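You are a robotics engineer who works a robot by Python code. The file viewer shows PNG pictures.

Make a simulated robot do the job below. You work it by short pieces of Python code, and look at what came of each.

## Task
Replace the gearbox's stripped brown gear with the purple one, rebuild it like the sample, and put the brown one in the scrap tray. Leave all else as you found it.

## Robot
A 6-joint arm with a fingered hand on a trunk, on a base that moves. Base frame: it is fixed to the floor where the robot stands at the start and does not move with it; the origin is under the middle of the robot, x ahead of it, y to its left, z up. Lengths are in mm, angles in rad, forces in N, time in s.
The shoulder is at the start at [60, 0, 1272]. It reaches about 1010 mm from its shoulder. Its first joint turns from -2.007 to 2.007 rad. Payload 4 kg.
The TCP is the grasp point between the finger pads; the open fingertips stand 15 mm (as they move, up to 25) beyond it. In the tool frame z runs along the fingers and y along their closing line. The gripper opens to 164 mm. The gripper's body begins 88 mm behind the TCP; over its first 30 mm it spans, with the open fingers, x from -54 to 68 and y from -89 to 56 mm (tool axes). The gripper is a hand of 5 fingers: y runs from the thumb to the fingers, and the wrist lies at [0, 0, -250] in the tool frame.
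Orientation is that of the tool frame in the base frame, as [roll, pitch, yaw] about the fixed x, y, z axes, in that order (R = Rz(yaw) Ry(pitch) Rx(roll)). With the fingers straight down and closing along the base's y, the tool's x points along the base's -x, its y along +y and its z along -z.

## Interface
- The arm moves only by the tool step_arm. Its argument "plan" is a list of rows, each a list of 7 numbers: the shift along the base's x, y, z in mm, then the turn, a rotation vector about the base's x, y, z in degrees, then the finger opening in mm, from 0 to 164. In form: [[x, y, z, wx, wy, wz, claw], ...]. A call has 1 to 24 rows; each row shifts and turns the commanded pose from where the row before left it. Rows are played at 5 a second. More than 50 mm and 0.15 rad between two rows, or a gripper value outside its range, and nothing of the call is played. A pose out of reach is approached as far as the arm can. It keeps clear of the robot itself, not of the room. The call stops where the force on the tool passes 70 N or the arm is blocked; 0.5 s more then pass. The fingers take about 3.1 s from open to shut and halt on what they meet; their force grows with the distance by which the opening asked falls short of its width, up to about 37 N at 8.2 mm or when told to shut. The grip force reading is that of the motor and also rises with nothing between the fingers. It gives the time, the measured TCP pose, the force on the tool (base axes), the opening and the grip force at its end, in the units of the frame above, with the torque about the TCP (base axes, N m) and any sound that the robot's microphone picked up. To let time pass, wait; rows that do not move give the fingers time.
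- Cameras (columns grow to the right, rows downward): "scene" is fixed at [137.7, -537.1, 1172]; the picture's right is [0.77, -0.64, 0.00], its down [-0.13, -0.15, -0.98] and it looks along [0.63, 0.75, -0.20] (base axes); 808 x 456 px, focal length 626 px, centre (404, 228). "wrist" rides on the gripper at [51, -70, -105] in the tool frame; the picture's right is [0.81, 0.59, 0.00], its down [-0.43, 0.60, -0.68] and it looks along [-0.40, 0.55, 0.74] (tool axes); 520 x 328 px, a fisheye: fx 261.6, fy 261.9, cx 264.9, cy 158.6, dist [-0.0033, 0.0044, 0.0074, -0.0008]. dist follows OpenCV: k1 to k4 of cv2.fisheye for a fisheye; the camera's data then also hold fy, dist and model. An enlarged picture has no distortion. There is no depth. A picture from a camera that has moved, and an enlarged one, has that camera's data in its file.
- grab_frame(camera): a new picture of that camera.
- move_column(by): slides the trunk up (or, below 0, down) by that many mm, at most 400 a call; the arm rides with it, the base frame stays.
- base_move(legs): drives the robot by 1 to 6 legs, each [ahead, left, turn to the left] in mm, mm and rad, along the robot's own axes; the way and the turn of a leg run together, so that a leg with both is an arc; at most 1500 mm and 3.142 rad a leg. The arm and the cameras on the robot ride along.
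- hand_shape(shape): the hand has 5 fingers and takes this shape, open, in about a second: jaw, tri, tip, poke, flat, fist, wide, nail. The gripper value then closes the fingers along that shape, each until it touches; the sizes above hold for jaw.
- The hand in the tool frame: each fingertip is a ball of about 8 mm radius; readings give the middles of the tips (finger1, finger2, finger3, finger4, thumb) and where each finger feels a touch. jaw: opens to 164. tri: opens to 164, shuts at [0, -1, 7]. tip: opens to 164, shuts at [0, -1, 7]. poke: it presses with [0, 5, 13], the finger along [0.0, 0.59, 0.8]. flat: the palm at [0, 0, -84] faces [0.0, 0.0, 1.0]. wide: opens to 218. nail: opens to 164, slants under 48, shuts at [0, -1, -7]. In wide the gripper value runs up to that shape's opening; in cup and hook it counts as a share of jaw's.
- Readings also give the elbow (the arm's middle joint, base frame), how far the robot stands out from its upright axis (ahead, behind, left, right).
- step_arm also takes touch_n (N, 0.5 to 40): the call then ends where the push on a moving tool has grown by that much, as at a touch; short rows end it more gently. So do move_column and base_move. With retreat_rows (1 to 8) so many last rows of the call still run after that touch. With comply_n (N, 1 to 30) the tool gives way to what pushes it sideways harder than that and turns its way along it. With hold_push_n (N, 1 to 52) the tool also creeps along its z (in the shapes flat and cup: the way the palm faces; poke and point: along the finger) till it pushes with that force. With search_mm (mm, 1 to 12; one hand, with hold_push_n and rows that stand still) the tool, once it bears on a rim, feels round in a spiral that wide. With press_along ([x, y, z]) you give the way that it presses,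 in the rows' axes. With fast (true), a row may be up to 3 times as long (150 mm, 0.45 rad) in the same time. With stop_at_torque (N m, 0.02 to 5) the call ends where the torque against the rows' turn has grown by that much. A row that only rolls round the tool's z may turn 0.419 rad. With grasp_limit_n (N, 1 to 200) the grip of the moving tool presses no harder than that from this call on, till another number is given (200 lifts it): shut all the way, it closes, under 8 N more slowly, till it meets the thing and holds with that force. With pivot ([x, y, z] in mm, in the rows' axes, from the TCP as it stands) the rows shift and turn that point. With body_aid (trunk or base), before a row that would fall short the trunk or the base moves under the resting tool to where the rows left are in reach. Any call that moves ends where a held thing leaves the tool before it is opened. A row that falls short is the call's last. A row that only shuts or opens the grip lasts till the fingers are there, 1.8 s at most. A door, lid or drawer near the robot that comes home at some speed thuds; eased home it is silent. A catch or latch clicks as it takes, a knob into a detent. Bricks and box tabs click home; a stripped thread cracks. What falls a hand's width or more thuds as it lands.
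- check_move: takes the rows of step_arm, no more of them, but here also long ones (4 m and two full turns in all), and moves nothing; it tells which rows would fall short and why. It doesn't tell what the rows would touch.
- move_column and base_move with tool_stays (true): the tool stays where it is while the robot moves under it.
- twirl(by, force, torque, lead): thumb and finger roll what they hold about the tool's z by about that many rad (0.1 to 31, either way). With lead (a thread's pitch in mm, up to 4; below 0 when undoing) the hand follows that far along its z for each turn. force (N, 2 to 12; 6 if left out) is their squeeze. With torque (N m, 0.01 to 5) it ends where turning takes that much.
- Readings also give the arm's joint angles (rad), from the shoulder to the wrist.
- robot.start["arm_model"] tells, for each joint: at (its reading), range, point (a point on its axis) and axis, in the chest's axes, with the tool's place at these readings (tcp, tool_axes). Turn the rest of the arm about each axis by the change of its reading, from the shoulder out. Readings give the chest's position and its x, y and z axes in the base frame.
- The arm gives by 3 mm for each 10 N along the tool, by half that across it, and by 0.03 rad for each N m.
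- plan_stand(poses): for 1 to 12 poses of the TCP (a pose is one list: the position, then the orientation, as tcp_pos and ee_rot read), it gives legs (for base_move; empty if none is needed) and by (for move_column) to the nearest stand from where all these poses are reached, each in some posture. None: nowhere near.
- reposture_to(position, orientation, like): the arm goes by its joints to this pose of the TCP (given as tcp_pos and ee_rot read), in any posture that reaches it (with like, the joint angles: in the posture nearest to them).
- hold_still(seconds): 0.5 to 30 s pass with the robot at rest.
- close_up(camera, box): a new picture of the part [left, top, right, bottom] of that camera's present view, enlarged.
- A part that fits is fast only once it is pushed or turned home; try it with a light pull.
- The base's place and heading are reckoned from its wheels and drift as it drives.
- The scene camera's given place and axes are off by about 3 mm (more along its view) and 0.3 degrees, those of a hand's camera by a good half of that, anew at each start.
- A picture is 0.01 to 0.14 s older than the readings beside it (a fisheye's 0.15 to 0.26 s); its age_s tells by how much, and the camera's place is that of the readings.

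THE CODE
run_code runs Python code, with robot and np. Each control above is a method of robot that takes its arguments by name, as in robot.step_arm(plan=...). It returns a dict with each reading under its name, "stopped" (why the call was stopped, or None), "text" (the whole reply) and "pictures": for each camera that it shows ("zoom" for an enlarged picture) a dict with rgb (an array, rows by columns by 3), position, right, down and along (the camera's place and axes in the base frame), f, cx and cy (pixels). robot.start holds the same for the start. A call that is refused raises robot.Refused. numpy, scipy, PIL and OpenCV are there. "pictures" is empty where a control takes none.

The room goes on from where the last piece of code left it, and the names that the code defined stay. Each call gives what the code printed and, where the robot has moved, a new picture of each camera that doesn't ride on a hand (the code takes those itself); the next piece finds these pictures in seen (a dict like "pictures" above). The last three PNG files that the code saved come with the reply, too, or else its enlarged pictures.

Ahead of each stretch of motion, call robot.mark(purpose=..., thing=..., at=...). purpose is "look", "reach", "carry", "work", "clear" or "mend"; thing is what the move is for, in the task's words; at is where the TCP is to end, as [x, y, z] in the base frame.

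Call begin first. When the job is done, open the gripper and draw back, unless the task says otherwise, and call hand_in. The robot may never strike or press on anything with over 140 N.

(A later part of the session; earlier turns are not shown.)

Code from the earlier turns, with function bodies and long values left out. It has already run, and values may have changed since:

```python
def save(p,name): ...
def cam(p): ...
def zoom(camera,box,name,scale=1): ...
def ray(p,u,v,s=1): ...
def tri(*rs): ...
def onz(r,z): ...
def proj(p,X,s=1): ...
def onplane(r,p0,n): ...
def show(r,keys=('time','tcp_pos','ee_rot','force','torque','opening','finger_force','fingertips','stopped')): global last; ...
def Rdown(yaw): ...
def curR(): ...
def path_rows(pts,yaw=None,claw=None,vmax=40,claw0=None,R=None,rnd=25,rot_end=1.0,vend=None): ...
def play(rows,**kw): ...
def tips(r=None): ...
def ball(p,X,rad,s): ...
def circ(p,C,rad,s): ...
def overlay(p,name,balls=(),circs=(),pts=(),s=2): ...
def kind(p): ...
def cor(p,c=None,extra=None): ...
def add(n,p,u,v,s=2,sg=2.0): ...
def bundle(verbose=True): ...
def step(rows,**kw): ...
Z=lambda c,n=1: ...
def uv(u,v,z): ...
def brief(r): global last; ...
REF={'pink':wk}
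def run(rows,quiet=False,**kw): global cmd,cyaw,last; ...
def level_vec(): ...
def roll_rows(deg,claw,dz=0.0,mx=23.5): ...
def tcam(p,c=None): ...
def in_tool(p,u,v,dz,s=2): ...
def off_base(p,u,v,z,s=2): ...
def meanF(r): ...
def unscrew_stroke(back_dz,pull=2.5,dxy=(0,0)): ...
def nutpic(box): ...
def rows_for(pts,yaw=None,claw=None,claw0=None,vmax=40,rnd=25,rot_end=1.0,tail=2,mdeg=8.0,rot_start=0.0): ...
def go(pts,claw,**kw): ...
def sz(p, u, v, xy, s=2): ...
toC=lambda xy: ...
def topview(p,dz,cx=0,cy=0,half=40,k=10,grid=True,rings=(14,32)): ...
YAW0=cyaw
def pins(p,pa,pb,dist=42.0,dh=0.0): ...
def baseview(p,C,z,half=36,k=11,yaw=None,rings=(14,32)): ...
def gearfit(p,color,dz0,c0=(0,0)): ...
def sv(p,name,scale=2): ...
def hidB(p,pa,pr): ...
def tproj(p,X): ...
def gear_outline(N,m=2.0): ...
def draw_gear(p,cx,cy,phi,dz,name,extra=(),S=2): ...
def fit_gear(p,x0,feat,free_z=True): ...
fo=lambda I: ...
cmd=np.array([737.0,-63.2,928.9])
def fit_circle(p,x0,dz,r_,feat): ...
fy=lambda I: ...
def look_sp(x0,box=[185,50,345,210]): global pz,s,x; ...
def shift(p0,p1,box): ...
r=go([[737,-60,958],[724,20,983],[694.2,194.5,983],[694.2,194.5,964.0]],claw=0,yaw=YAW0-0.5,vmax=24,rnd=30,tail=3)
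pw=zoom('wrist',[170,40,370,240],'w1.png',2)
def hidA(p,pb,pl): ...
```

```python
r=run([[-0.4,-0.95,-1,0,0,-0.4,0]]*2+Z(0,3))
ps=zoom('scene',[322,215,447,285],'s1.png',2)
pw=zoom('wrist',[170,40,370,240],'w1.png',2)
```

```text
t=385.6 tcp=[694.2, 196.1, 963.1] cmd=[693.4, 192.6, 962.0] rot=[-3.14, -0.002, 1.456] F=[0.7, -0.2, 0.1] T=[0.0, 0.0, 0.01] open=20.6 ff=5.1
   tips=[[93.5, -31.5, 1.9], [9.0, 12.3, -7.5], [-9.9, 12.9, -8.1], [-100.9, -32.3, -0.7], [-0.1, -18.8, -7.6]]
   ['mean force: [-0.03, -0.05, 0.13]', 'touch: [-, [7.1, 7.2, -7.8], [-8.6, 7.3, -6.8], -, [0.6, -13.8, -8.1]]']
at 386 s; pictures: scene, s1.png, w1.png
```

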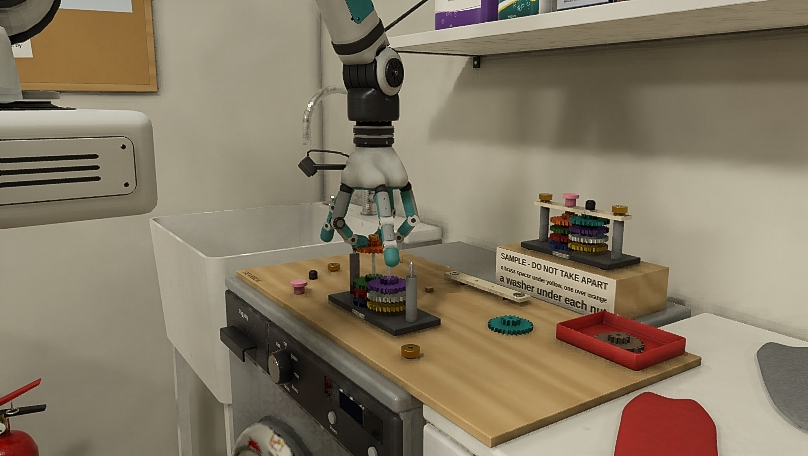

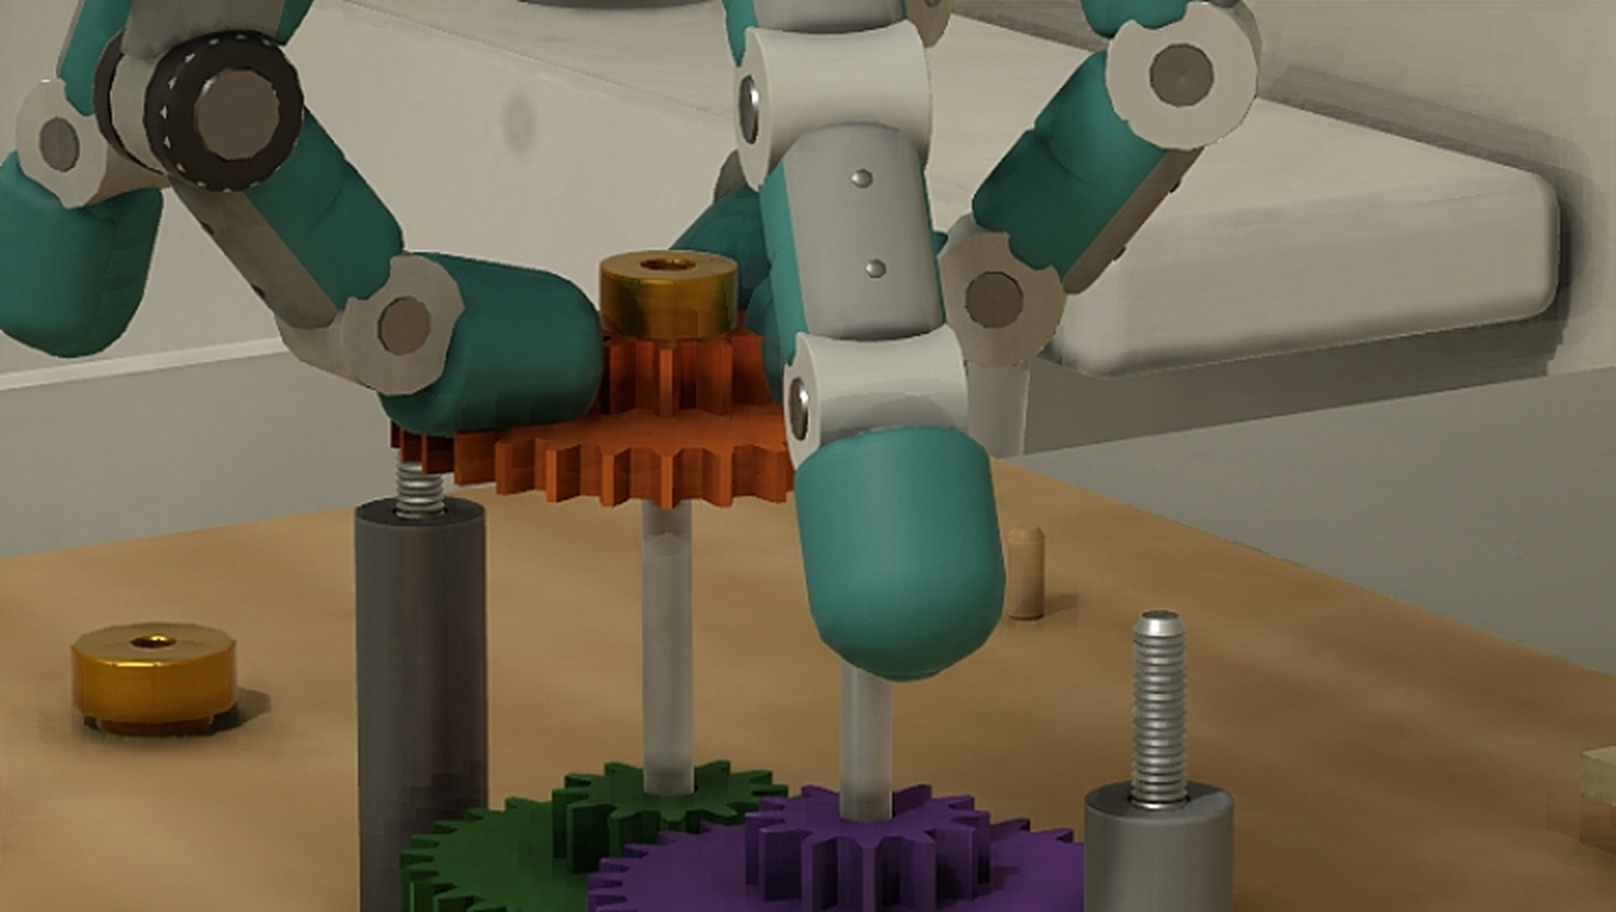

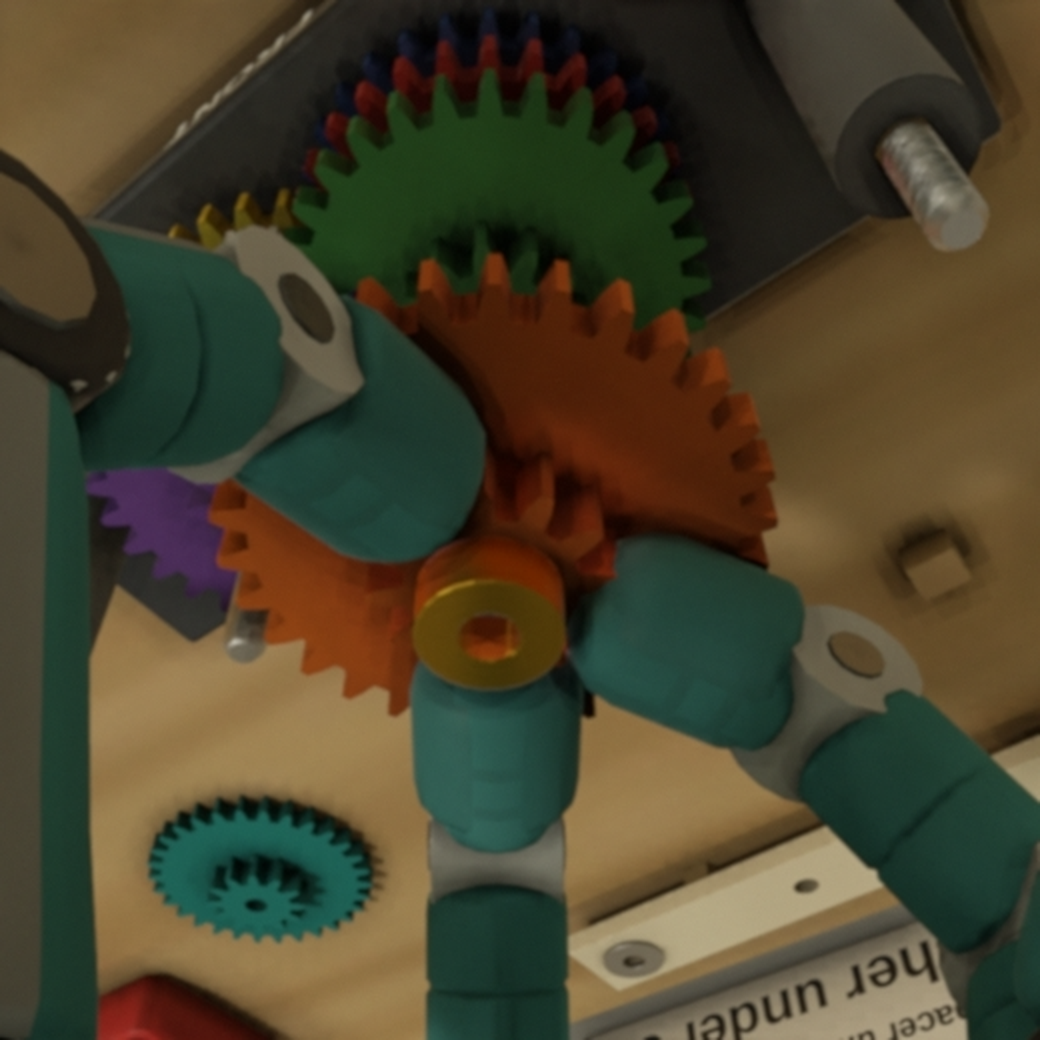

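```python
print('now',hidA(pw,(244,645),(960,226)),'spacer',in_tool(pw,489,635,-15.2).round(2))
look_sp([-0.4,-2,30,-0.2])
```

```text
now (10.5, array([-0.55, -1.35]), np.float64(-1.04)) spacer [ -0.82  -2.14 -15.2 ]
gear [ 0.36 -2.91 29.94 -0.64] -0.19
spacer [-0.53 -2.76] -0.65 off [-0.89  0.15]
at 386 s; pictures: a.png
```

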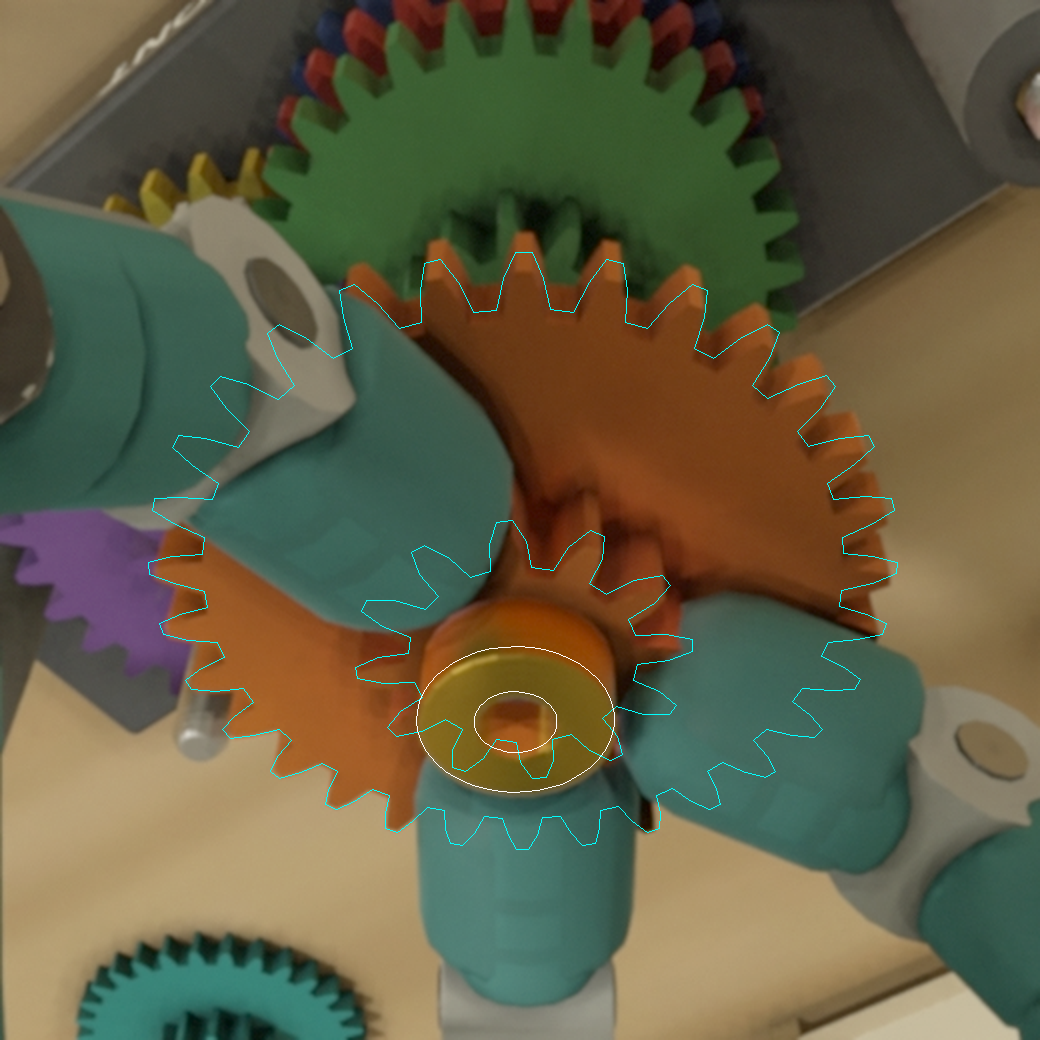

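```python
rows=[[0,0,-1.5,0,0,0,0]]*4+[[0,0,-3,0,0,0,0]]*3+[[0,0,-1.1,0,0,0,0]]*4+Z(0,3)
r=run(rows,touch_n=2.5)
ps=zoom('scene',[322,215,447,285],'s1.png',2)
pw=zoom('wrist',[170,40,370,240],'w1.png',2)
```

```text
t=388.6 tcp=[693.6, 195.3, 944.6] cmd=[693.4, 192.6, 944.6] rot=[-3.14, -0.002, 1.456] F=[2.4, -1.1, -0.2] T=[0.03, -0.02, -0.03] open=20.8 ff=4.7
   tips=[[93.5, -31.5, 1.9], [9.0, 12.3, -7.5], [-9.3, 12.8, -7.8], [-100.9, -32.3, -0.7], [-0.1, -18.8, -7.6]]
   ['mean force: [2.37, -1.06, 0.37]', 'touch: [-, [6.3, 8.1, -8.5], [-7.2, 7.4, -7.6], -, [-0.8, -12.6, -7.8]]', "stopped in row 13: the force on the tool changed by as much as was asked; the commanded pose now lies on the row's line, as far along as the tool got"]
at 389 s; pictures: scene, s1.png, w1.png
```

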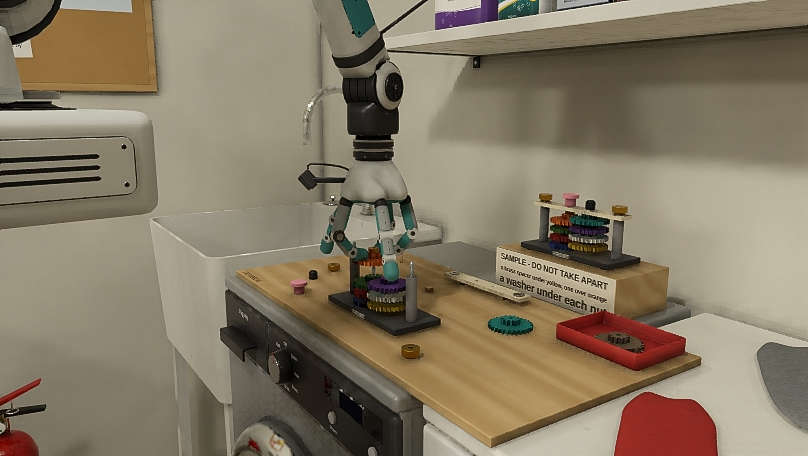

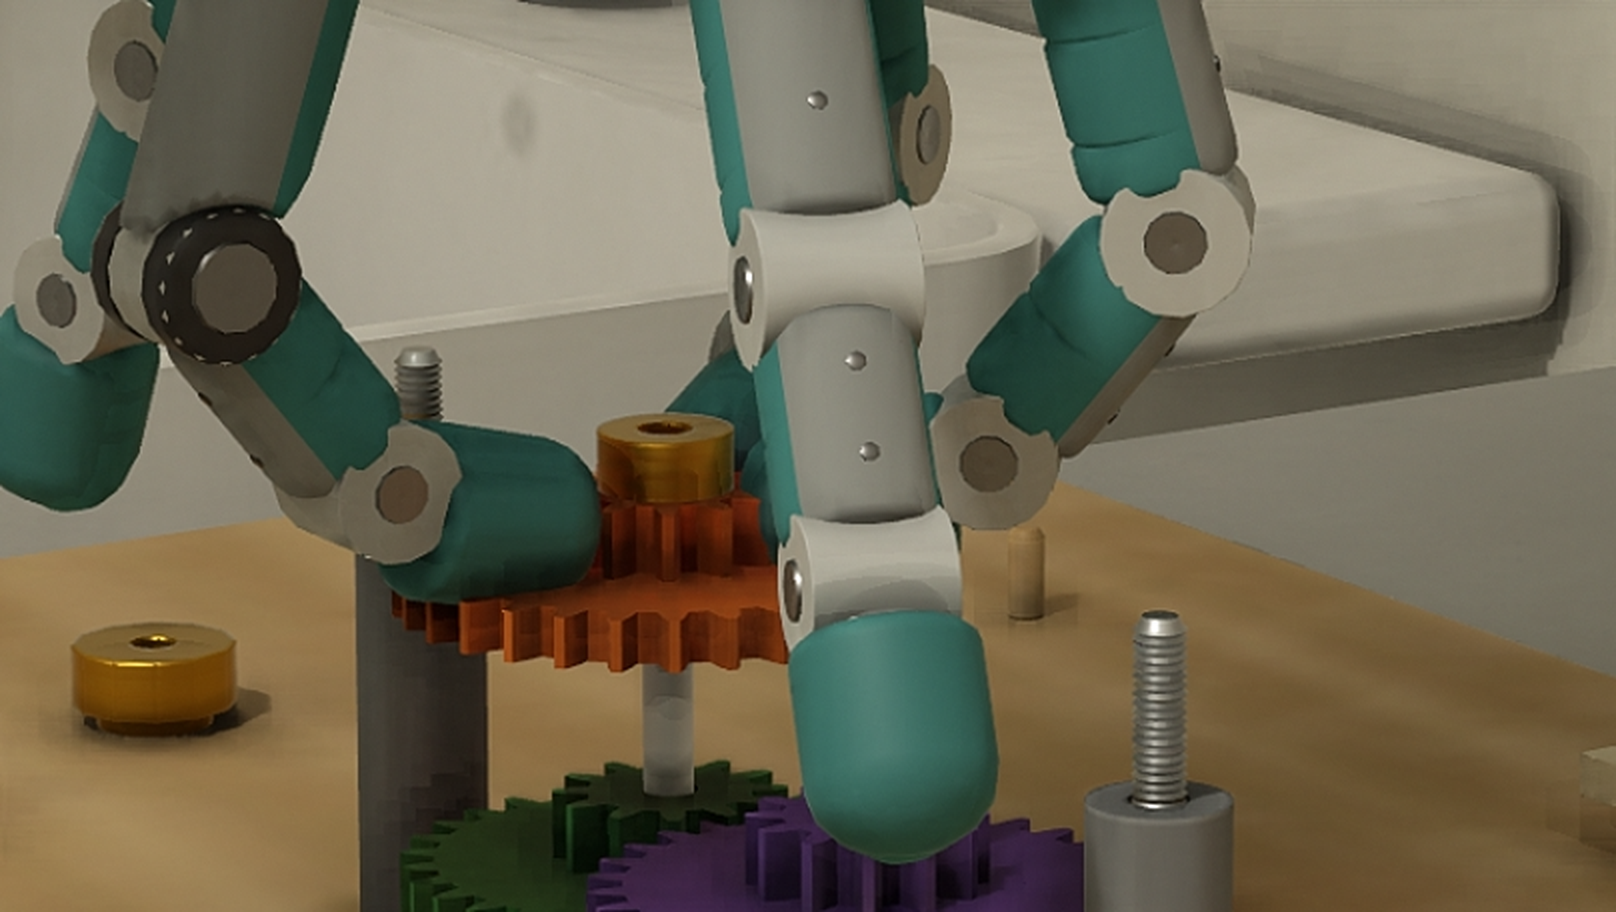

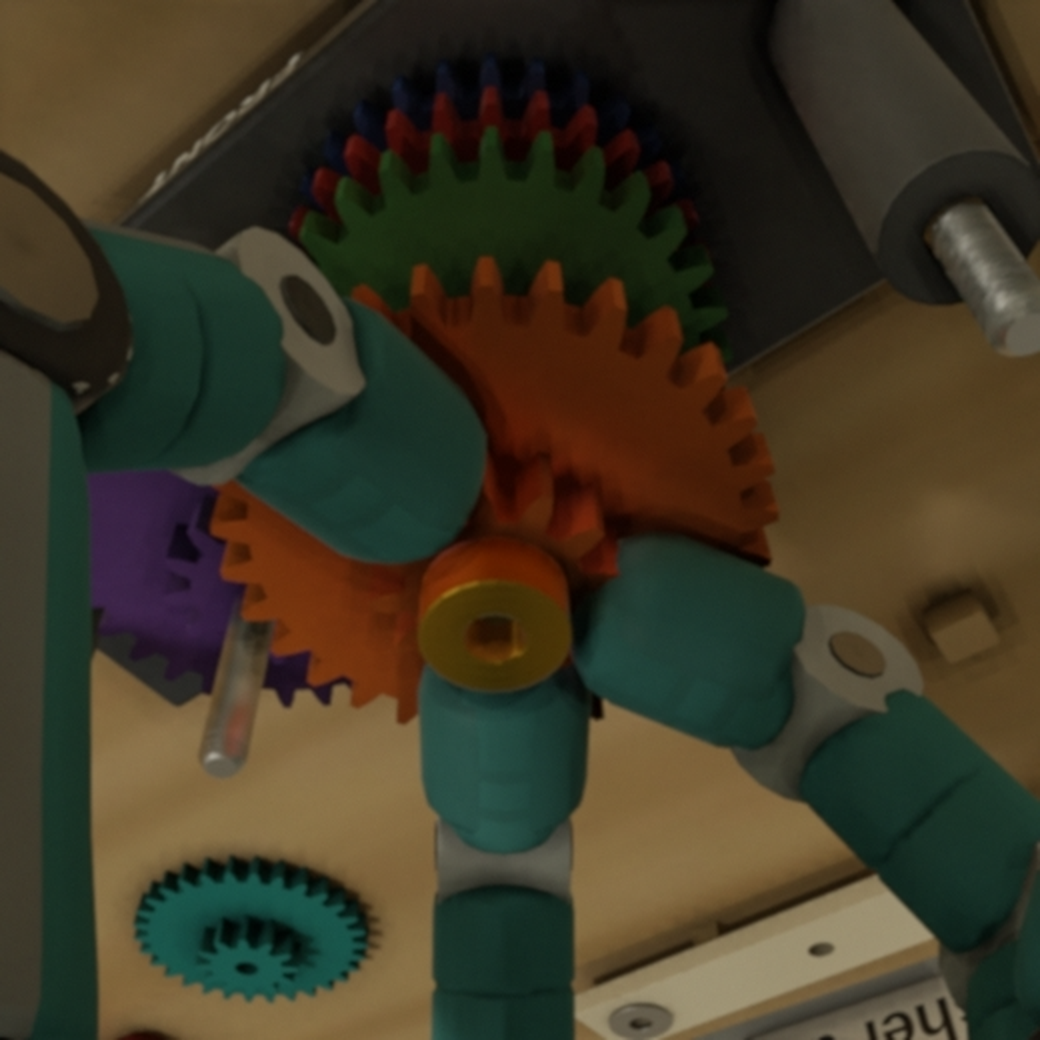

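```python
cmd[2]=942.8
rows=[[0.35,-0.15,-3,0,0,0,0]]*2+[[0,0,-3.5,0,0,0,0]]*2+[[0,0,-2,0,0,0,0]]*3+[[0,0,-1.1,0,0,0,0]]*3+Z(0,2)
r=run(rows,touch_n=3)
ps=zoom('scene',[322,225,447,295],'s1.png',2)
pw=zoom('wrist',[170,40,370,240],'w1.png',2)
```

```text
t=391.2 tcp=[693.2, 194.2, 922.4] cmd=[694.1, 192.3, 920.5] rot=[-3.14, -0.002, 1.456] F=[0.9, 1.0, 0.5] T=[0.01, 0.01, 0.02] open=20.8 ff=5.4
   tips=[[93.5, -31.5, 1.9], [9.0, 12.3, -7.5], [-9.3, 12.8, -7.8], [-100.9, -32.3, -0.7], [-0.1, -18.8, -7.6]]
   ['mean force: [1.11, 0.68, 0.41]', 'touch: [-, [6.9, 8.1, -7.8], [-7.4, 6.9, -7.4], -, [0.7, -13.7, -8.3]]']
at 391 s; pictures: scene, s1.png, w1.png
```

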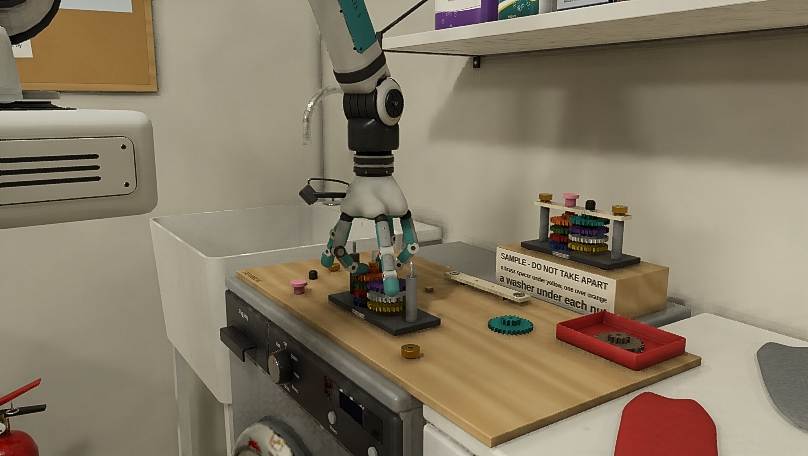

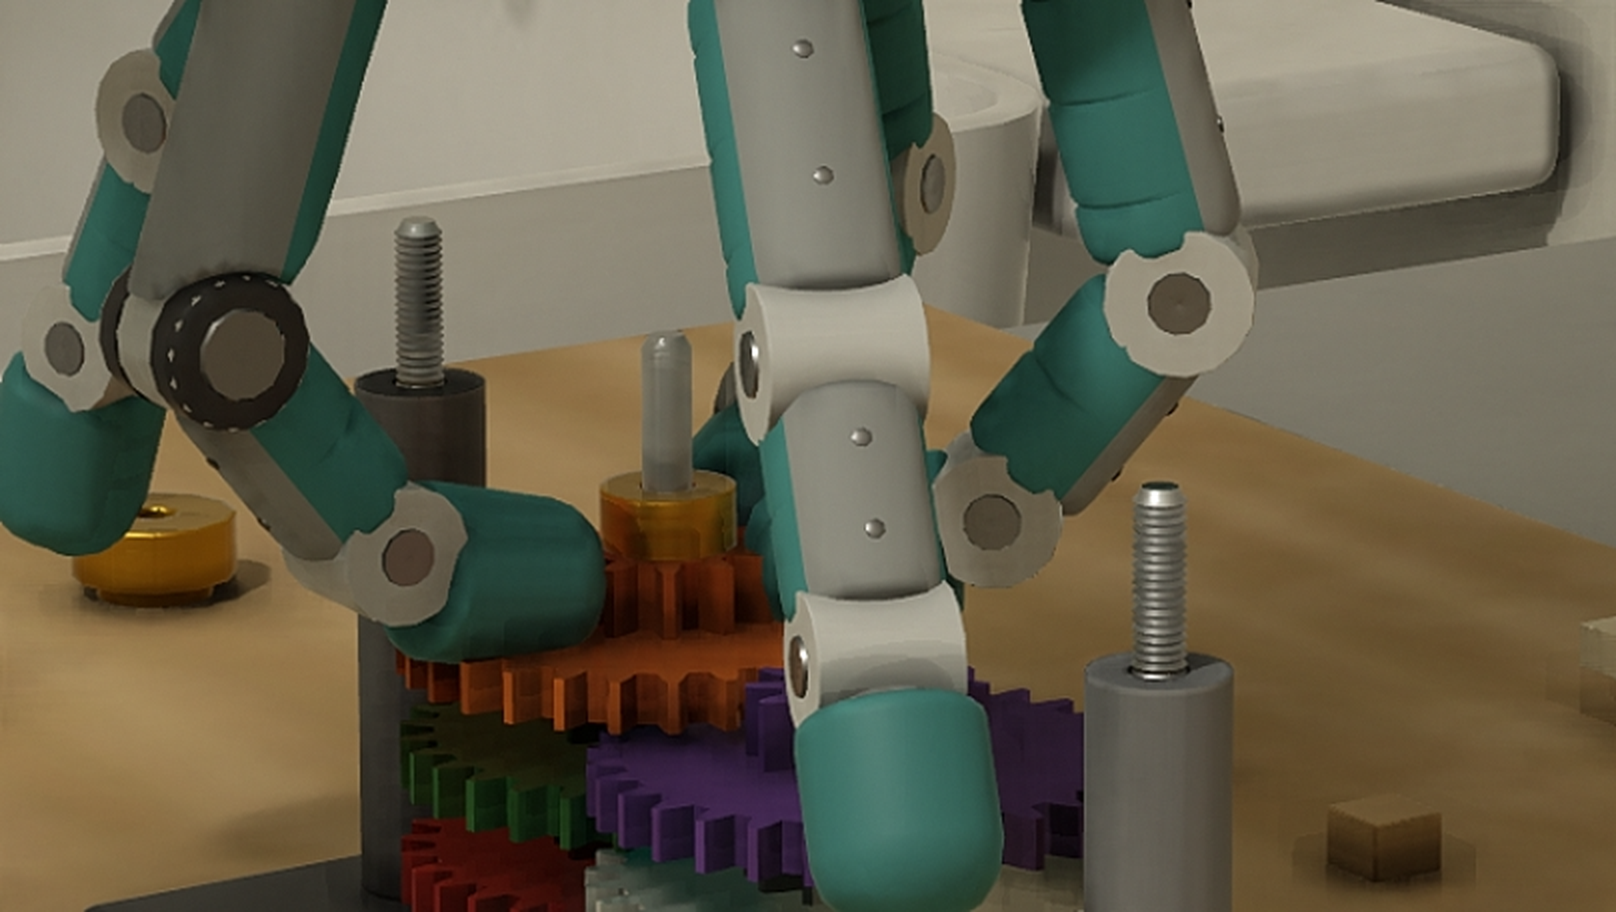

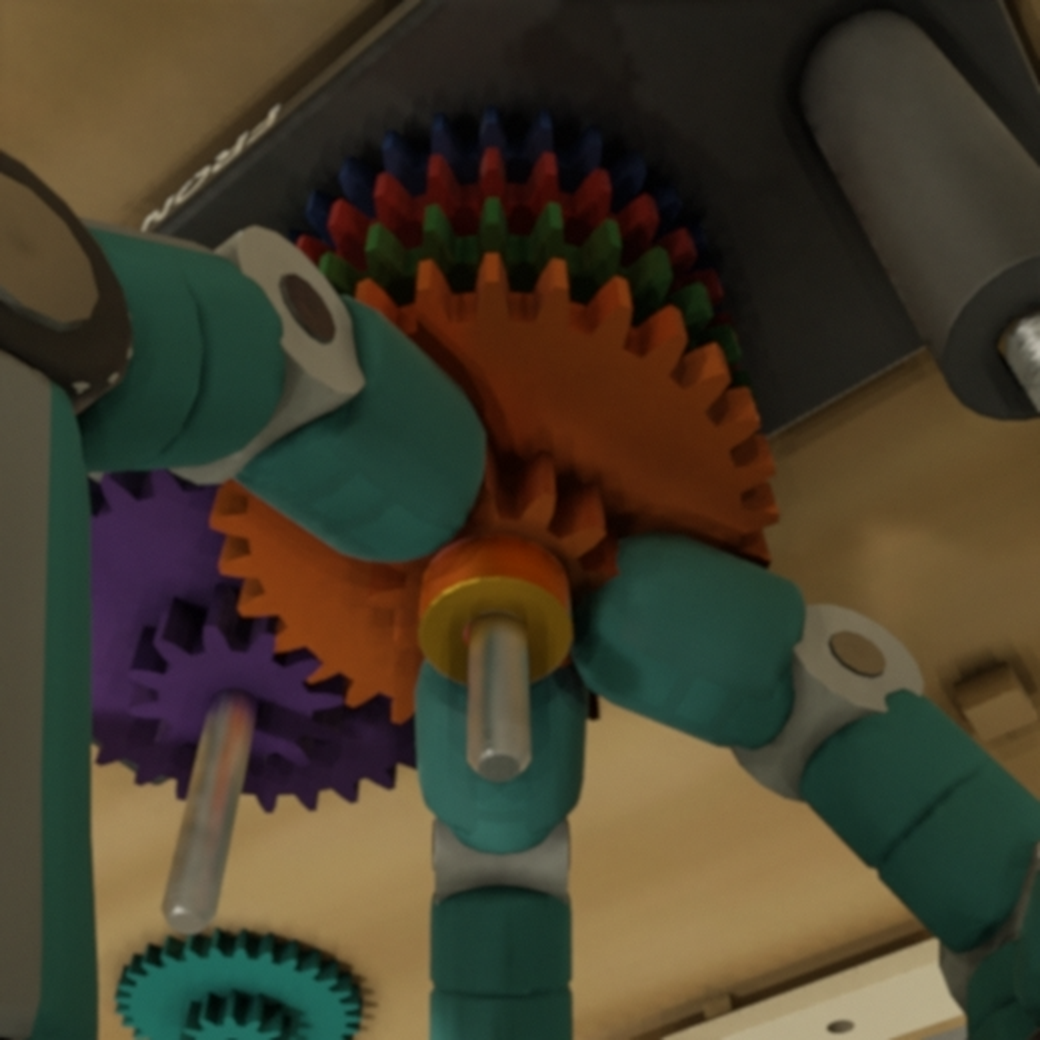

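```python
print('cube',onz(ray(cor(ps),1384,865,2),861.3))
cmd+=np.array([0.3,2.0,0.9])
robot.mark(purpose='clear',thing='orange gear with brass spacer',at=[694.2,194.5,984])
run([[0,0,-0.5,0,0,0,35]])
robot.mark(purpose='reach',thing='teal gear',at=[795.6,11.0,867.0])
r=go([[694.2,194.5,985],[770,60,972],[795.6,11.2,935],[795.6,11.2,887]],claw=35,yaw=YAW0+15,vmax=36,rnd=18,tail=3,rot_start=0.3,rot_end=0.85)
ps=zoom('scene',[322,225,447,295],'s1.png',2)
ft=lambda I:(I[...,1]+I[...,2])*0.75-I[...,0]*1.5
pz=robot.close_up(camera='wrist',box=[185,50,345,210])['pictures']['zoom']
ft2=lambda I:I[...,1]+I[...,2]-1.2*I[...,0]
x,f=fit_gear(pz,[0,-1,45,19.7],ft2); print(x,f)
draw_gear(pz,*x[:3],x[3],'a.png',extra=[(x[0],x[1],x[3]-8,3.25)])
```

```text
cube [821.2 210.1 861.3]
t=392.7 tcp=[693.5, 194.3, 922.7] cmd=[694.4, 194.3, 920.9] rot=[-3.14, -0.002, 1.456] F=[0.8, -1.0, 1.4] T=[0.01, 0.01, 0.03] open=35.8 ff=0.1
   tips=[[111.4, -36.5, -8.5], [15.0, 20.0, -8.0], [-14.3, 19.9, -8.0], [-113.5, -37.3, -11.6], [-0.2, -26.6, -8.3]]
   ['touch: [-, [15.1, 20.0, -0.3], [-13.9, 19.7, 0.4], -, [0.0, -26.9, 0.4]]']
t=396.1 tcp=[796.9, 11.9, 887.9] cmd=[795.6, 11.2, 887.0] rot=[-3.135, -0.002, 1.738] F=[0.0, 0.1, -0.1] T=[0.01, 0.01, 0.03] open=35.1 ff=0.1
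   tips=[[111.2, -36.4, -10.4], [14.5, 21.8, -8.5], [-15.5, 21.2, -7.3], [-113.5, -37.3, -11.6], [-0.2, -26.3, -7.0]]
   ['mean force: [-0.26, 0.48, -0.13]']
[-0.75111195 -1.10811899 43.23532612 19.45628193] -0.6330274151912417
at 396 s; pictures: scene, s1.png, a.png
```

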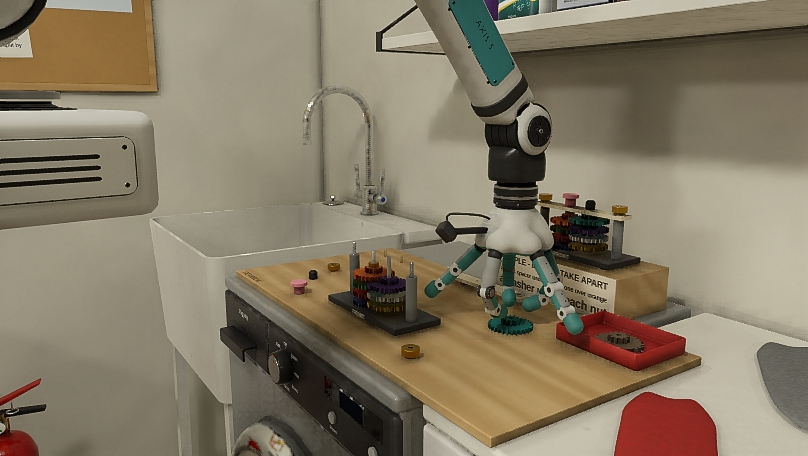

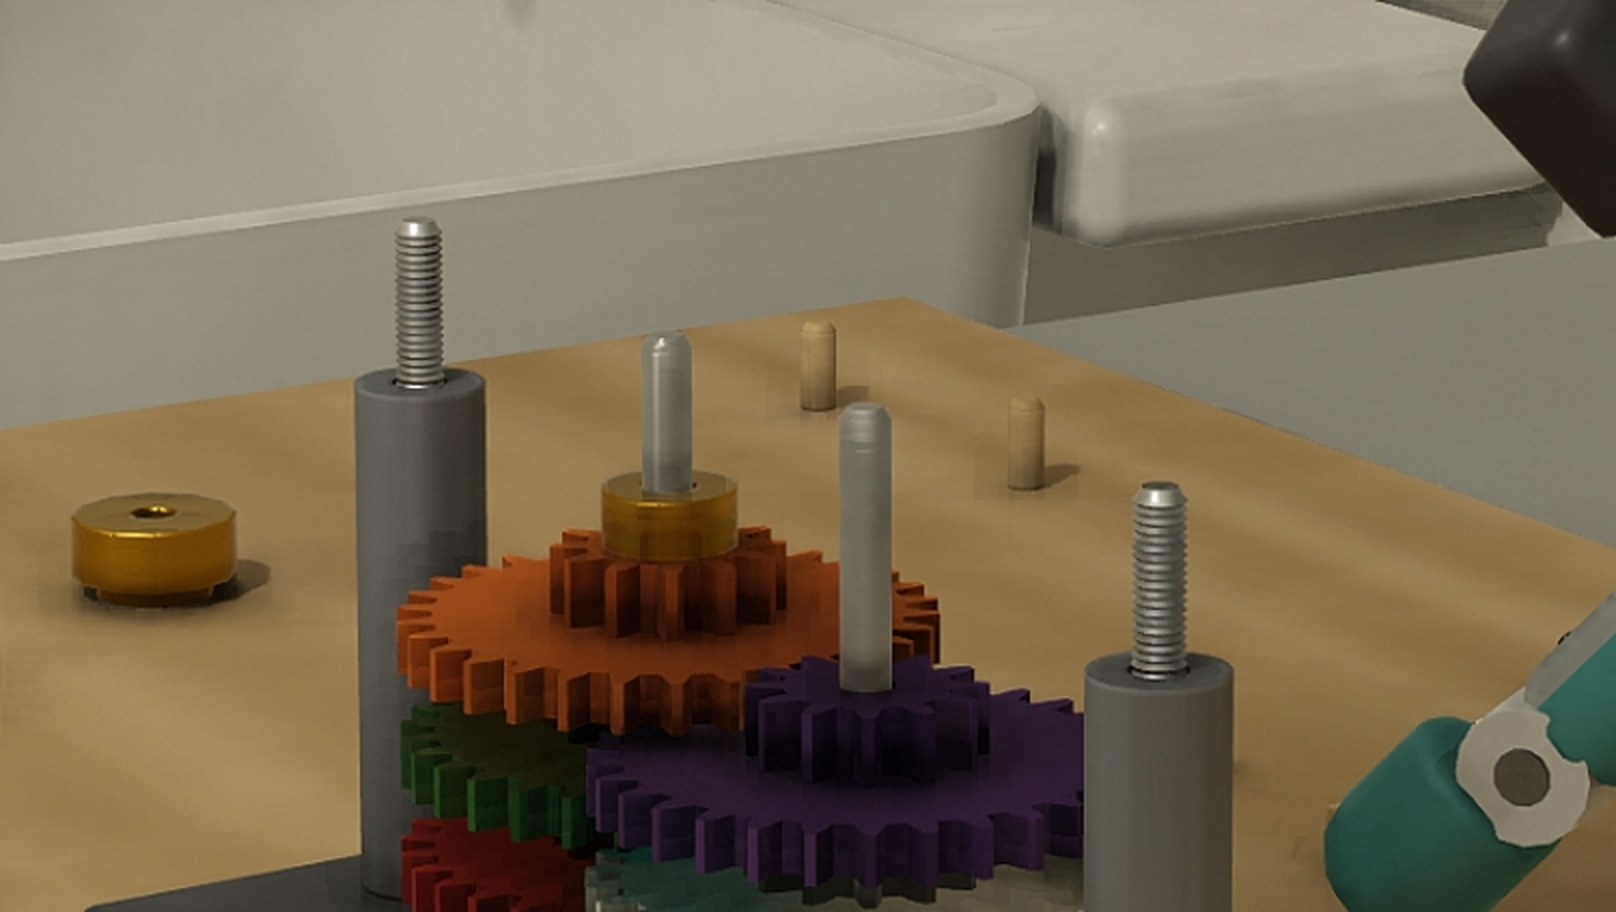

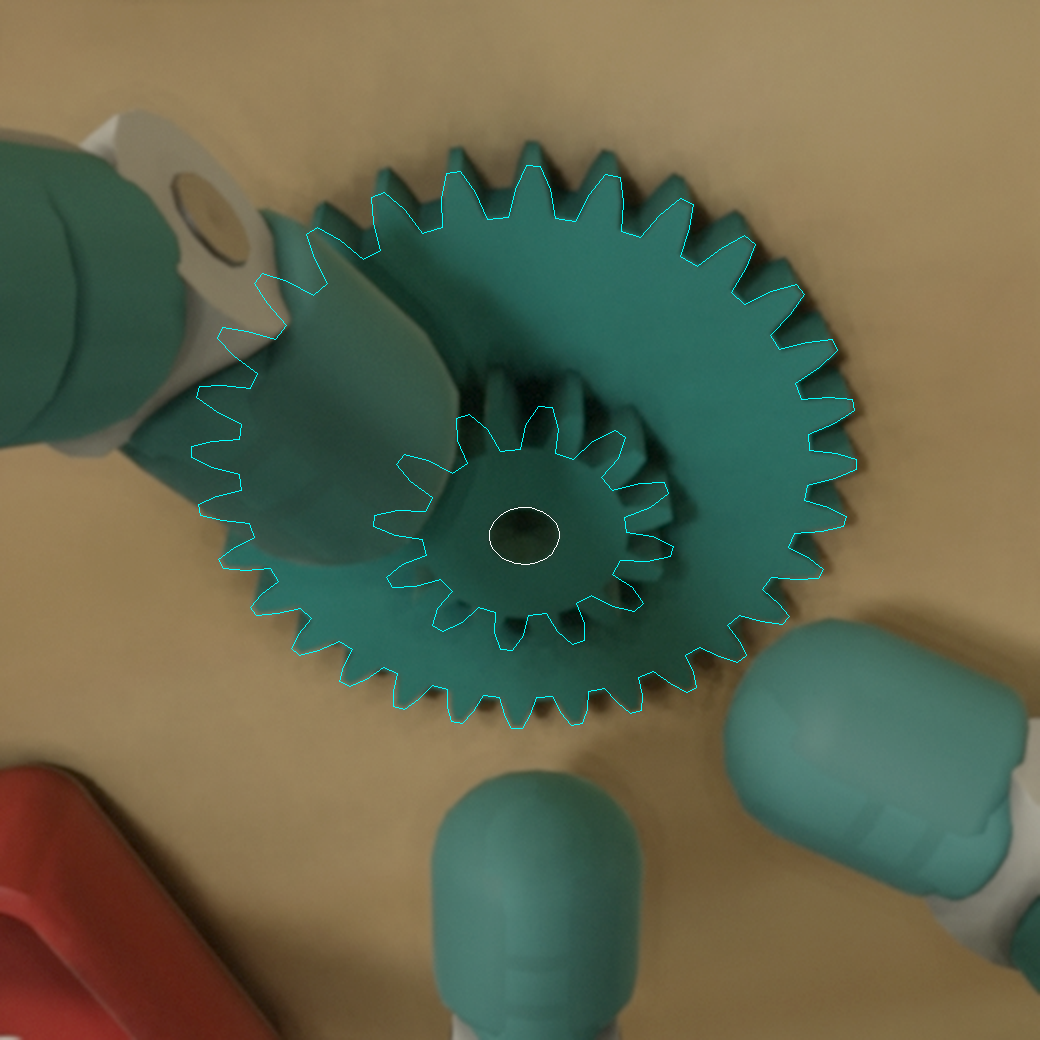

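```python
rows=[[-0.25,-0.45,-6,0,0,0,35]]*2+[[0,0,-3,0,0,0,35]]+[[0,0,-1.5,0,0,0,35]]*4
r=run(rows,touch_n=4)
r=run(Z(0,4),grasp_limit_n=5,hold_push_n=6)
pz=robot.close_up(camera='wrist',box=[185,50,345,210])['pictures']['zoom']
x,f=fit_gear(pz,[0,-1,43,0],ft2); print(x,f)
draw_gear(pz,*x[:3],x[3],'a.png',extra=[(x[0],x[1],x[3]-8,3.25)])
```

```text
t=398.5 tcp=[795.8, 11.0, 869.0] cmd=[795.1, 10.3, 869.0] rot=[-3.135, -0.002, 1.738] F=[0.5, -0.4, 0.7] T=[0.03, 0.02, 0.0] open=35.2 ff=0.1
   tips=[[111.2, -36.4, -10.4], [14.5, 20.2, -7.5], [-14.4, 19.7, -8.0], [-113.5, -37.3, -11.6], [-0.2, -26.3, -7.0]]
   ['touch: [-, -, -, -, [0.7, -26.1, -0.3]]', "stopped in row 7: the force on the tool changed by as much as was asked; the commanded pose now lies on the row's line, as far along as the tool got"]
t=400.2 tcp=[795.6, 10.7, 868.5] cmd=[795.1, 10.3, 869.0] rot=[-3.137, -0.002, 1.738] F=[0.6, 0.0, 3.5] T=[0.04, -0.02, -0.02] open=18.8 ff=4.9
   tips=[[102.5, -33.6, -1.7], [9.8, 14.4, -8.3], [-9.9, 14.3, -8.1], [-103.1, -33.9, -1.6], [0.0, -15.8, -7.8]]
   ['mean force: [0.49, -0.18, 5.16]', 'touch: [-, [7.6, 11.7, -5.2], [-6.7, 10.2, -7.2], -, [-0.5, -12.0, -5.7]]']
[ 0.57833616 -0.20561611 43.29185834 -0.1588634 ] -0.42306890858272744
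at 400 s; pictures: scene, a.png
```

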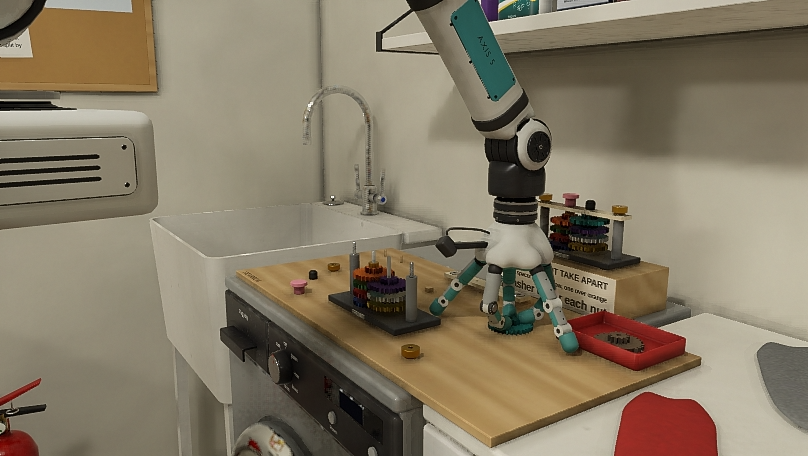

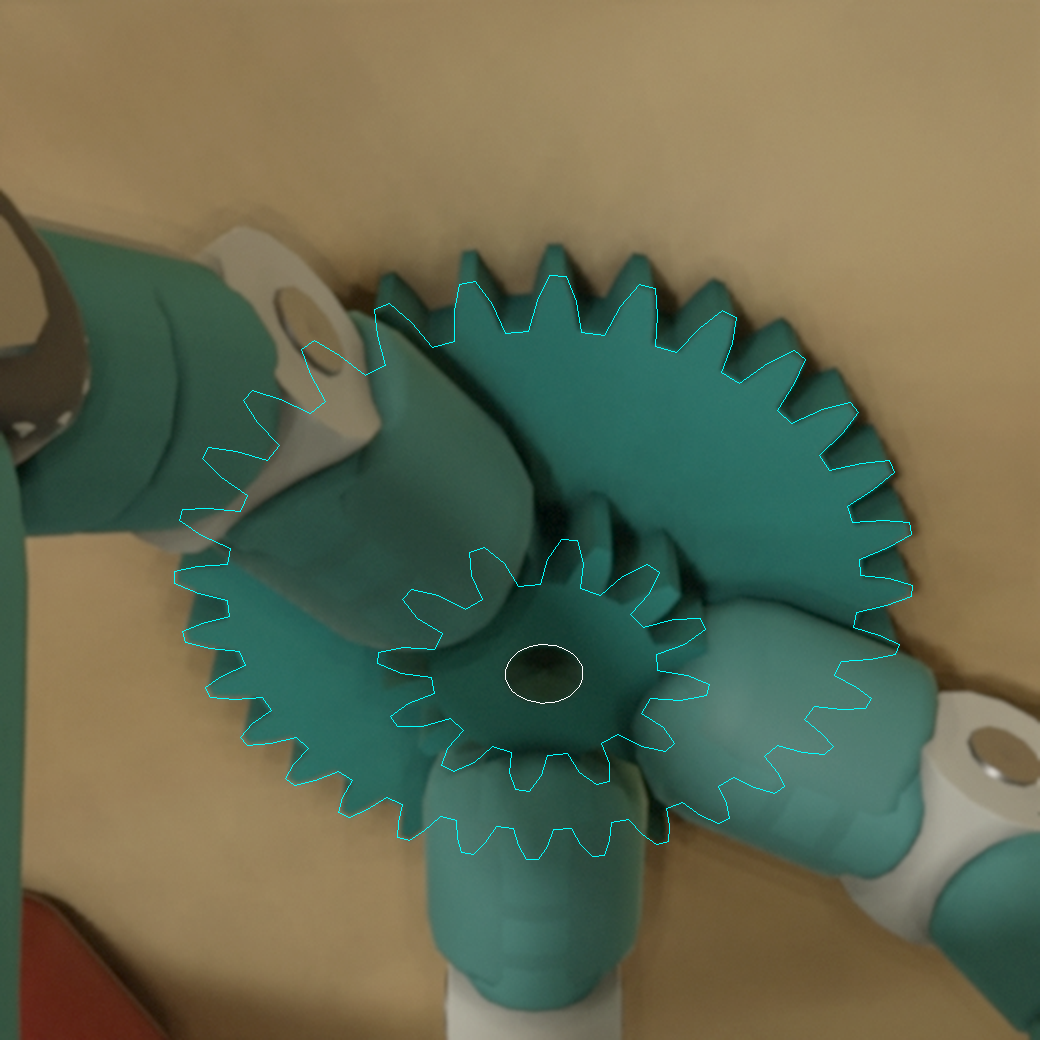

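```python
cmd[2]=865.6
robot.mark(purpose='carry',thing='teal gear',at=[689.0,152.4,928.0])
r=run([[0,0,1.5,0,0,0,0]]*2+[[0,0,2.5,0,0,-2.5,0]]+[[0,0,1.5,0,0,-4.5,0]]*2+[[0,0,1,0,0,-2.6,0]]+Z(0,4))
pz=robot.close_up(camera='wrist',box=[185,50,345,210])['pictures']['zoom']
x,f=fit_gear(pz,[0.3,-0.5,43,0],ft2); print(x,f)
draw_gear(pz,*x[:3],x[3],'a.png',extra=[(x[0],x[1],x[3]-8,3.25)])
ps=zoom('scene',[475,295,555,340],'c.png',2)
```

```text
t=402.3 tcp=[796.4, 9.5, 876.4] cmd=[795.1, 10.3, 875.1] rot=[-3.139, -0.007, 1.495] F=[-0.8, -0.3, -0.1] T=[-0.02, 0.03, -0.01] open=17.9 ff=5.3
   tips=[[93.3, -29.4, 2.4], [9.8, 14.4, -8.3], [-9.9, 14.3, -8.1], [-94.0, -29.5, 2.6], [0.0, -15.8, -7.8]]
   ['mean force: [-0.27, -0.08, -0.17]', 'touch: [-, [5.5, 10.2, -7.1], [-4.7, 8.7, -7.4], -, [-0.1, -9.5, -7.3]]']
[ 0.76611361 -0.68266456 42.16916628 -0.29412152] -0.4092193356641137
at 402 s; pictures: scene, a.png, c.png
```

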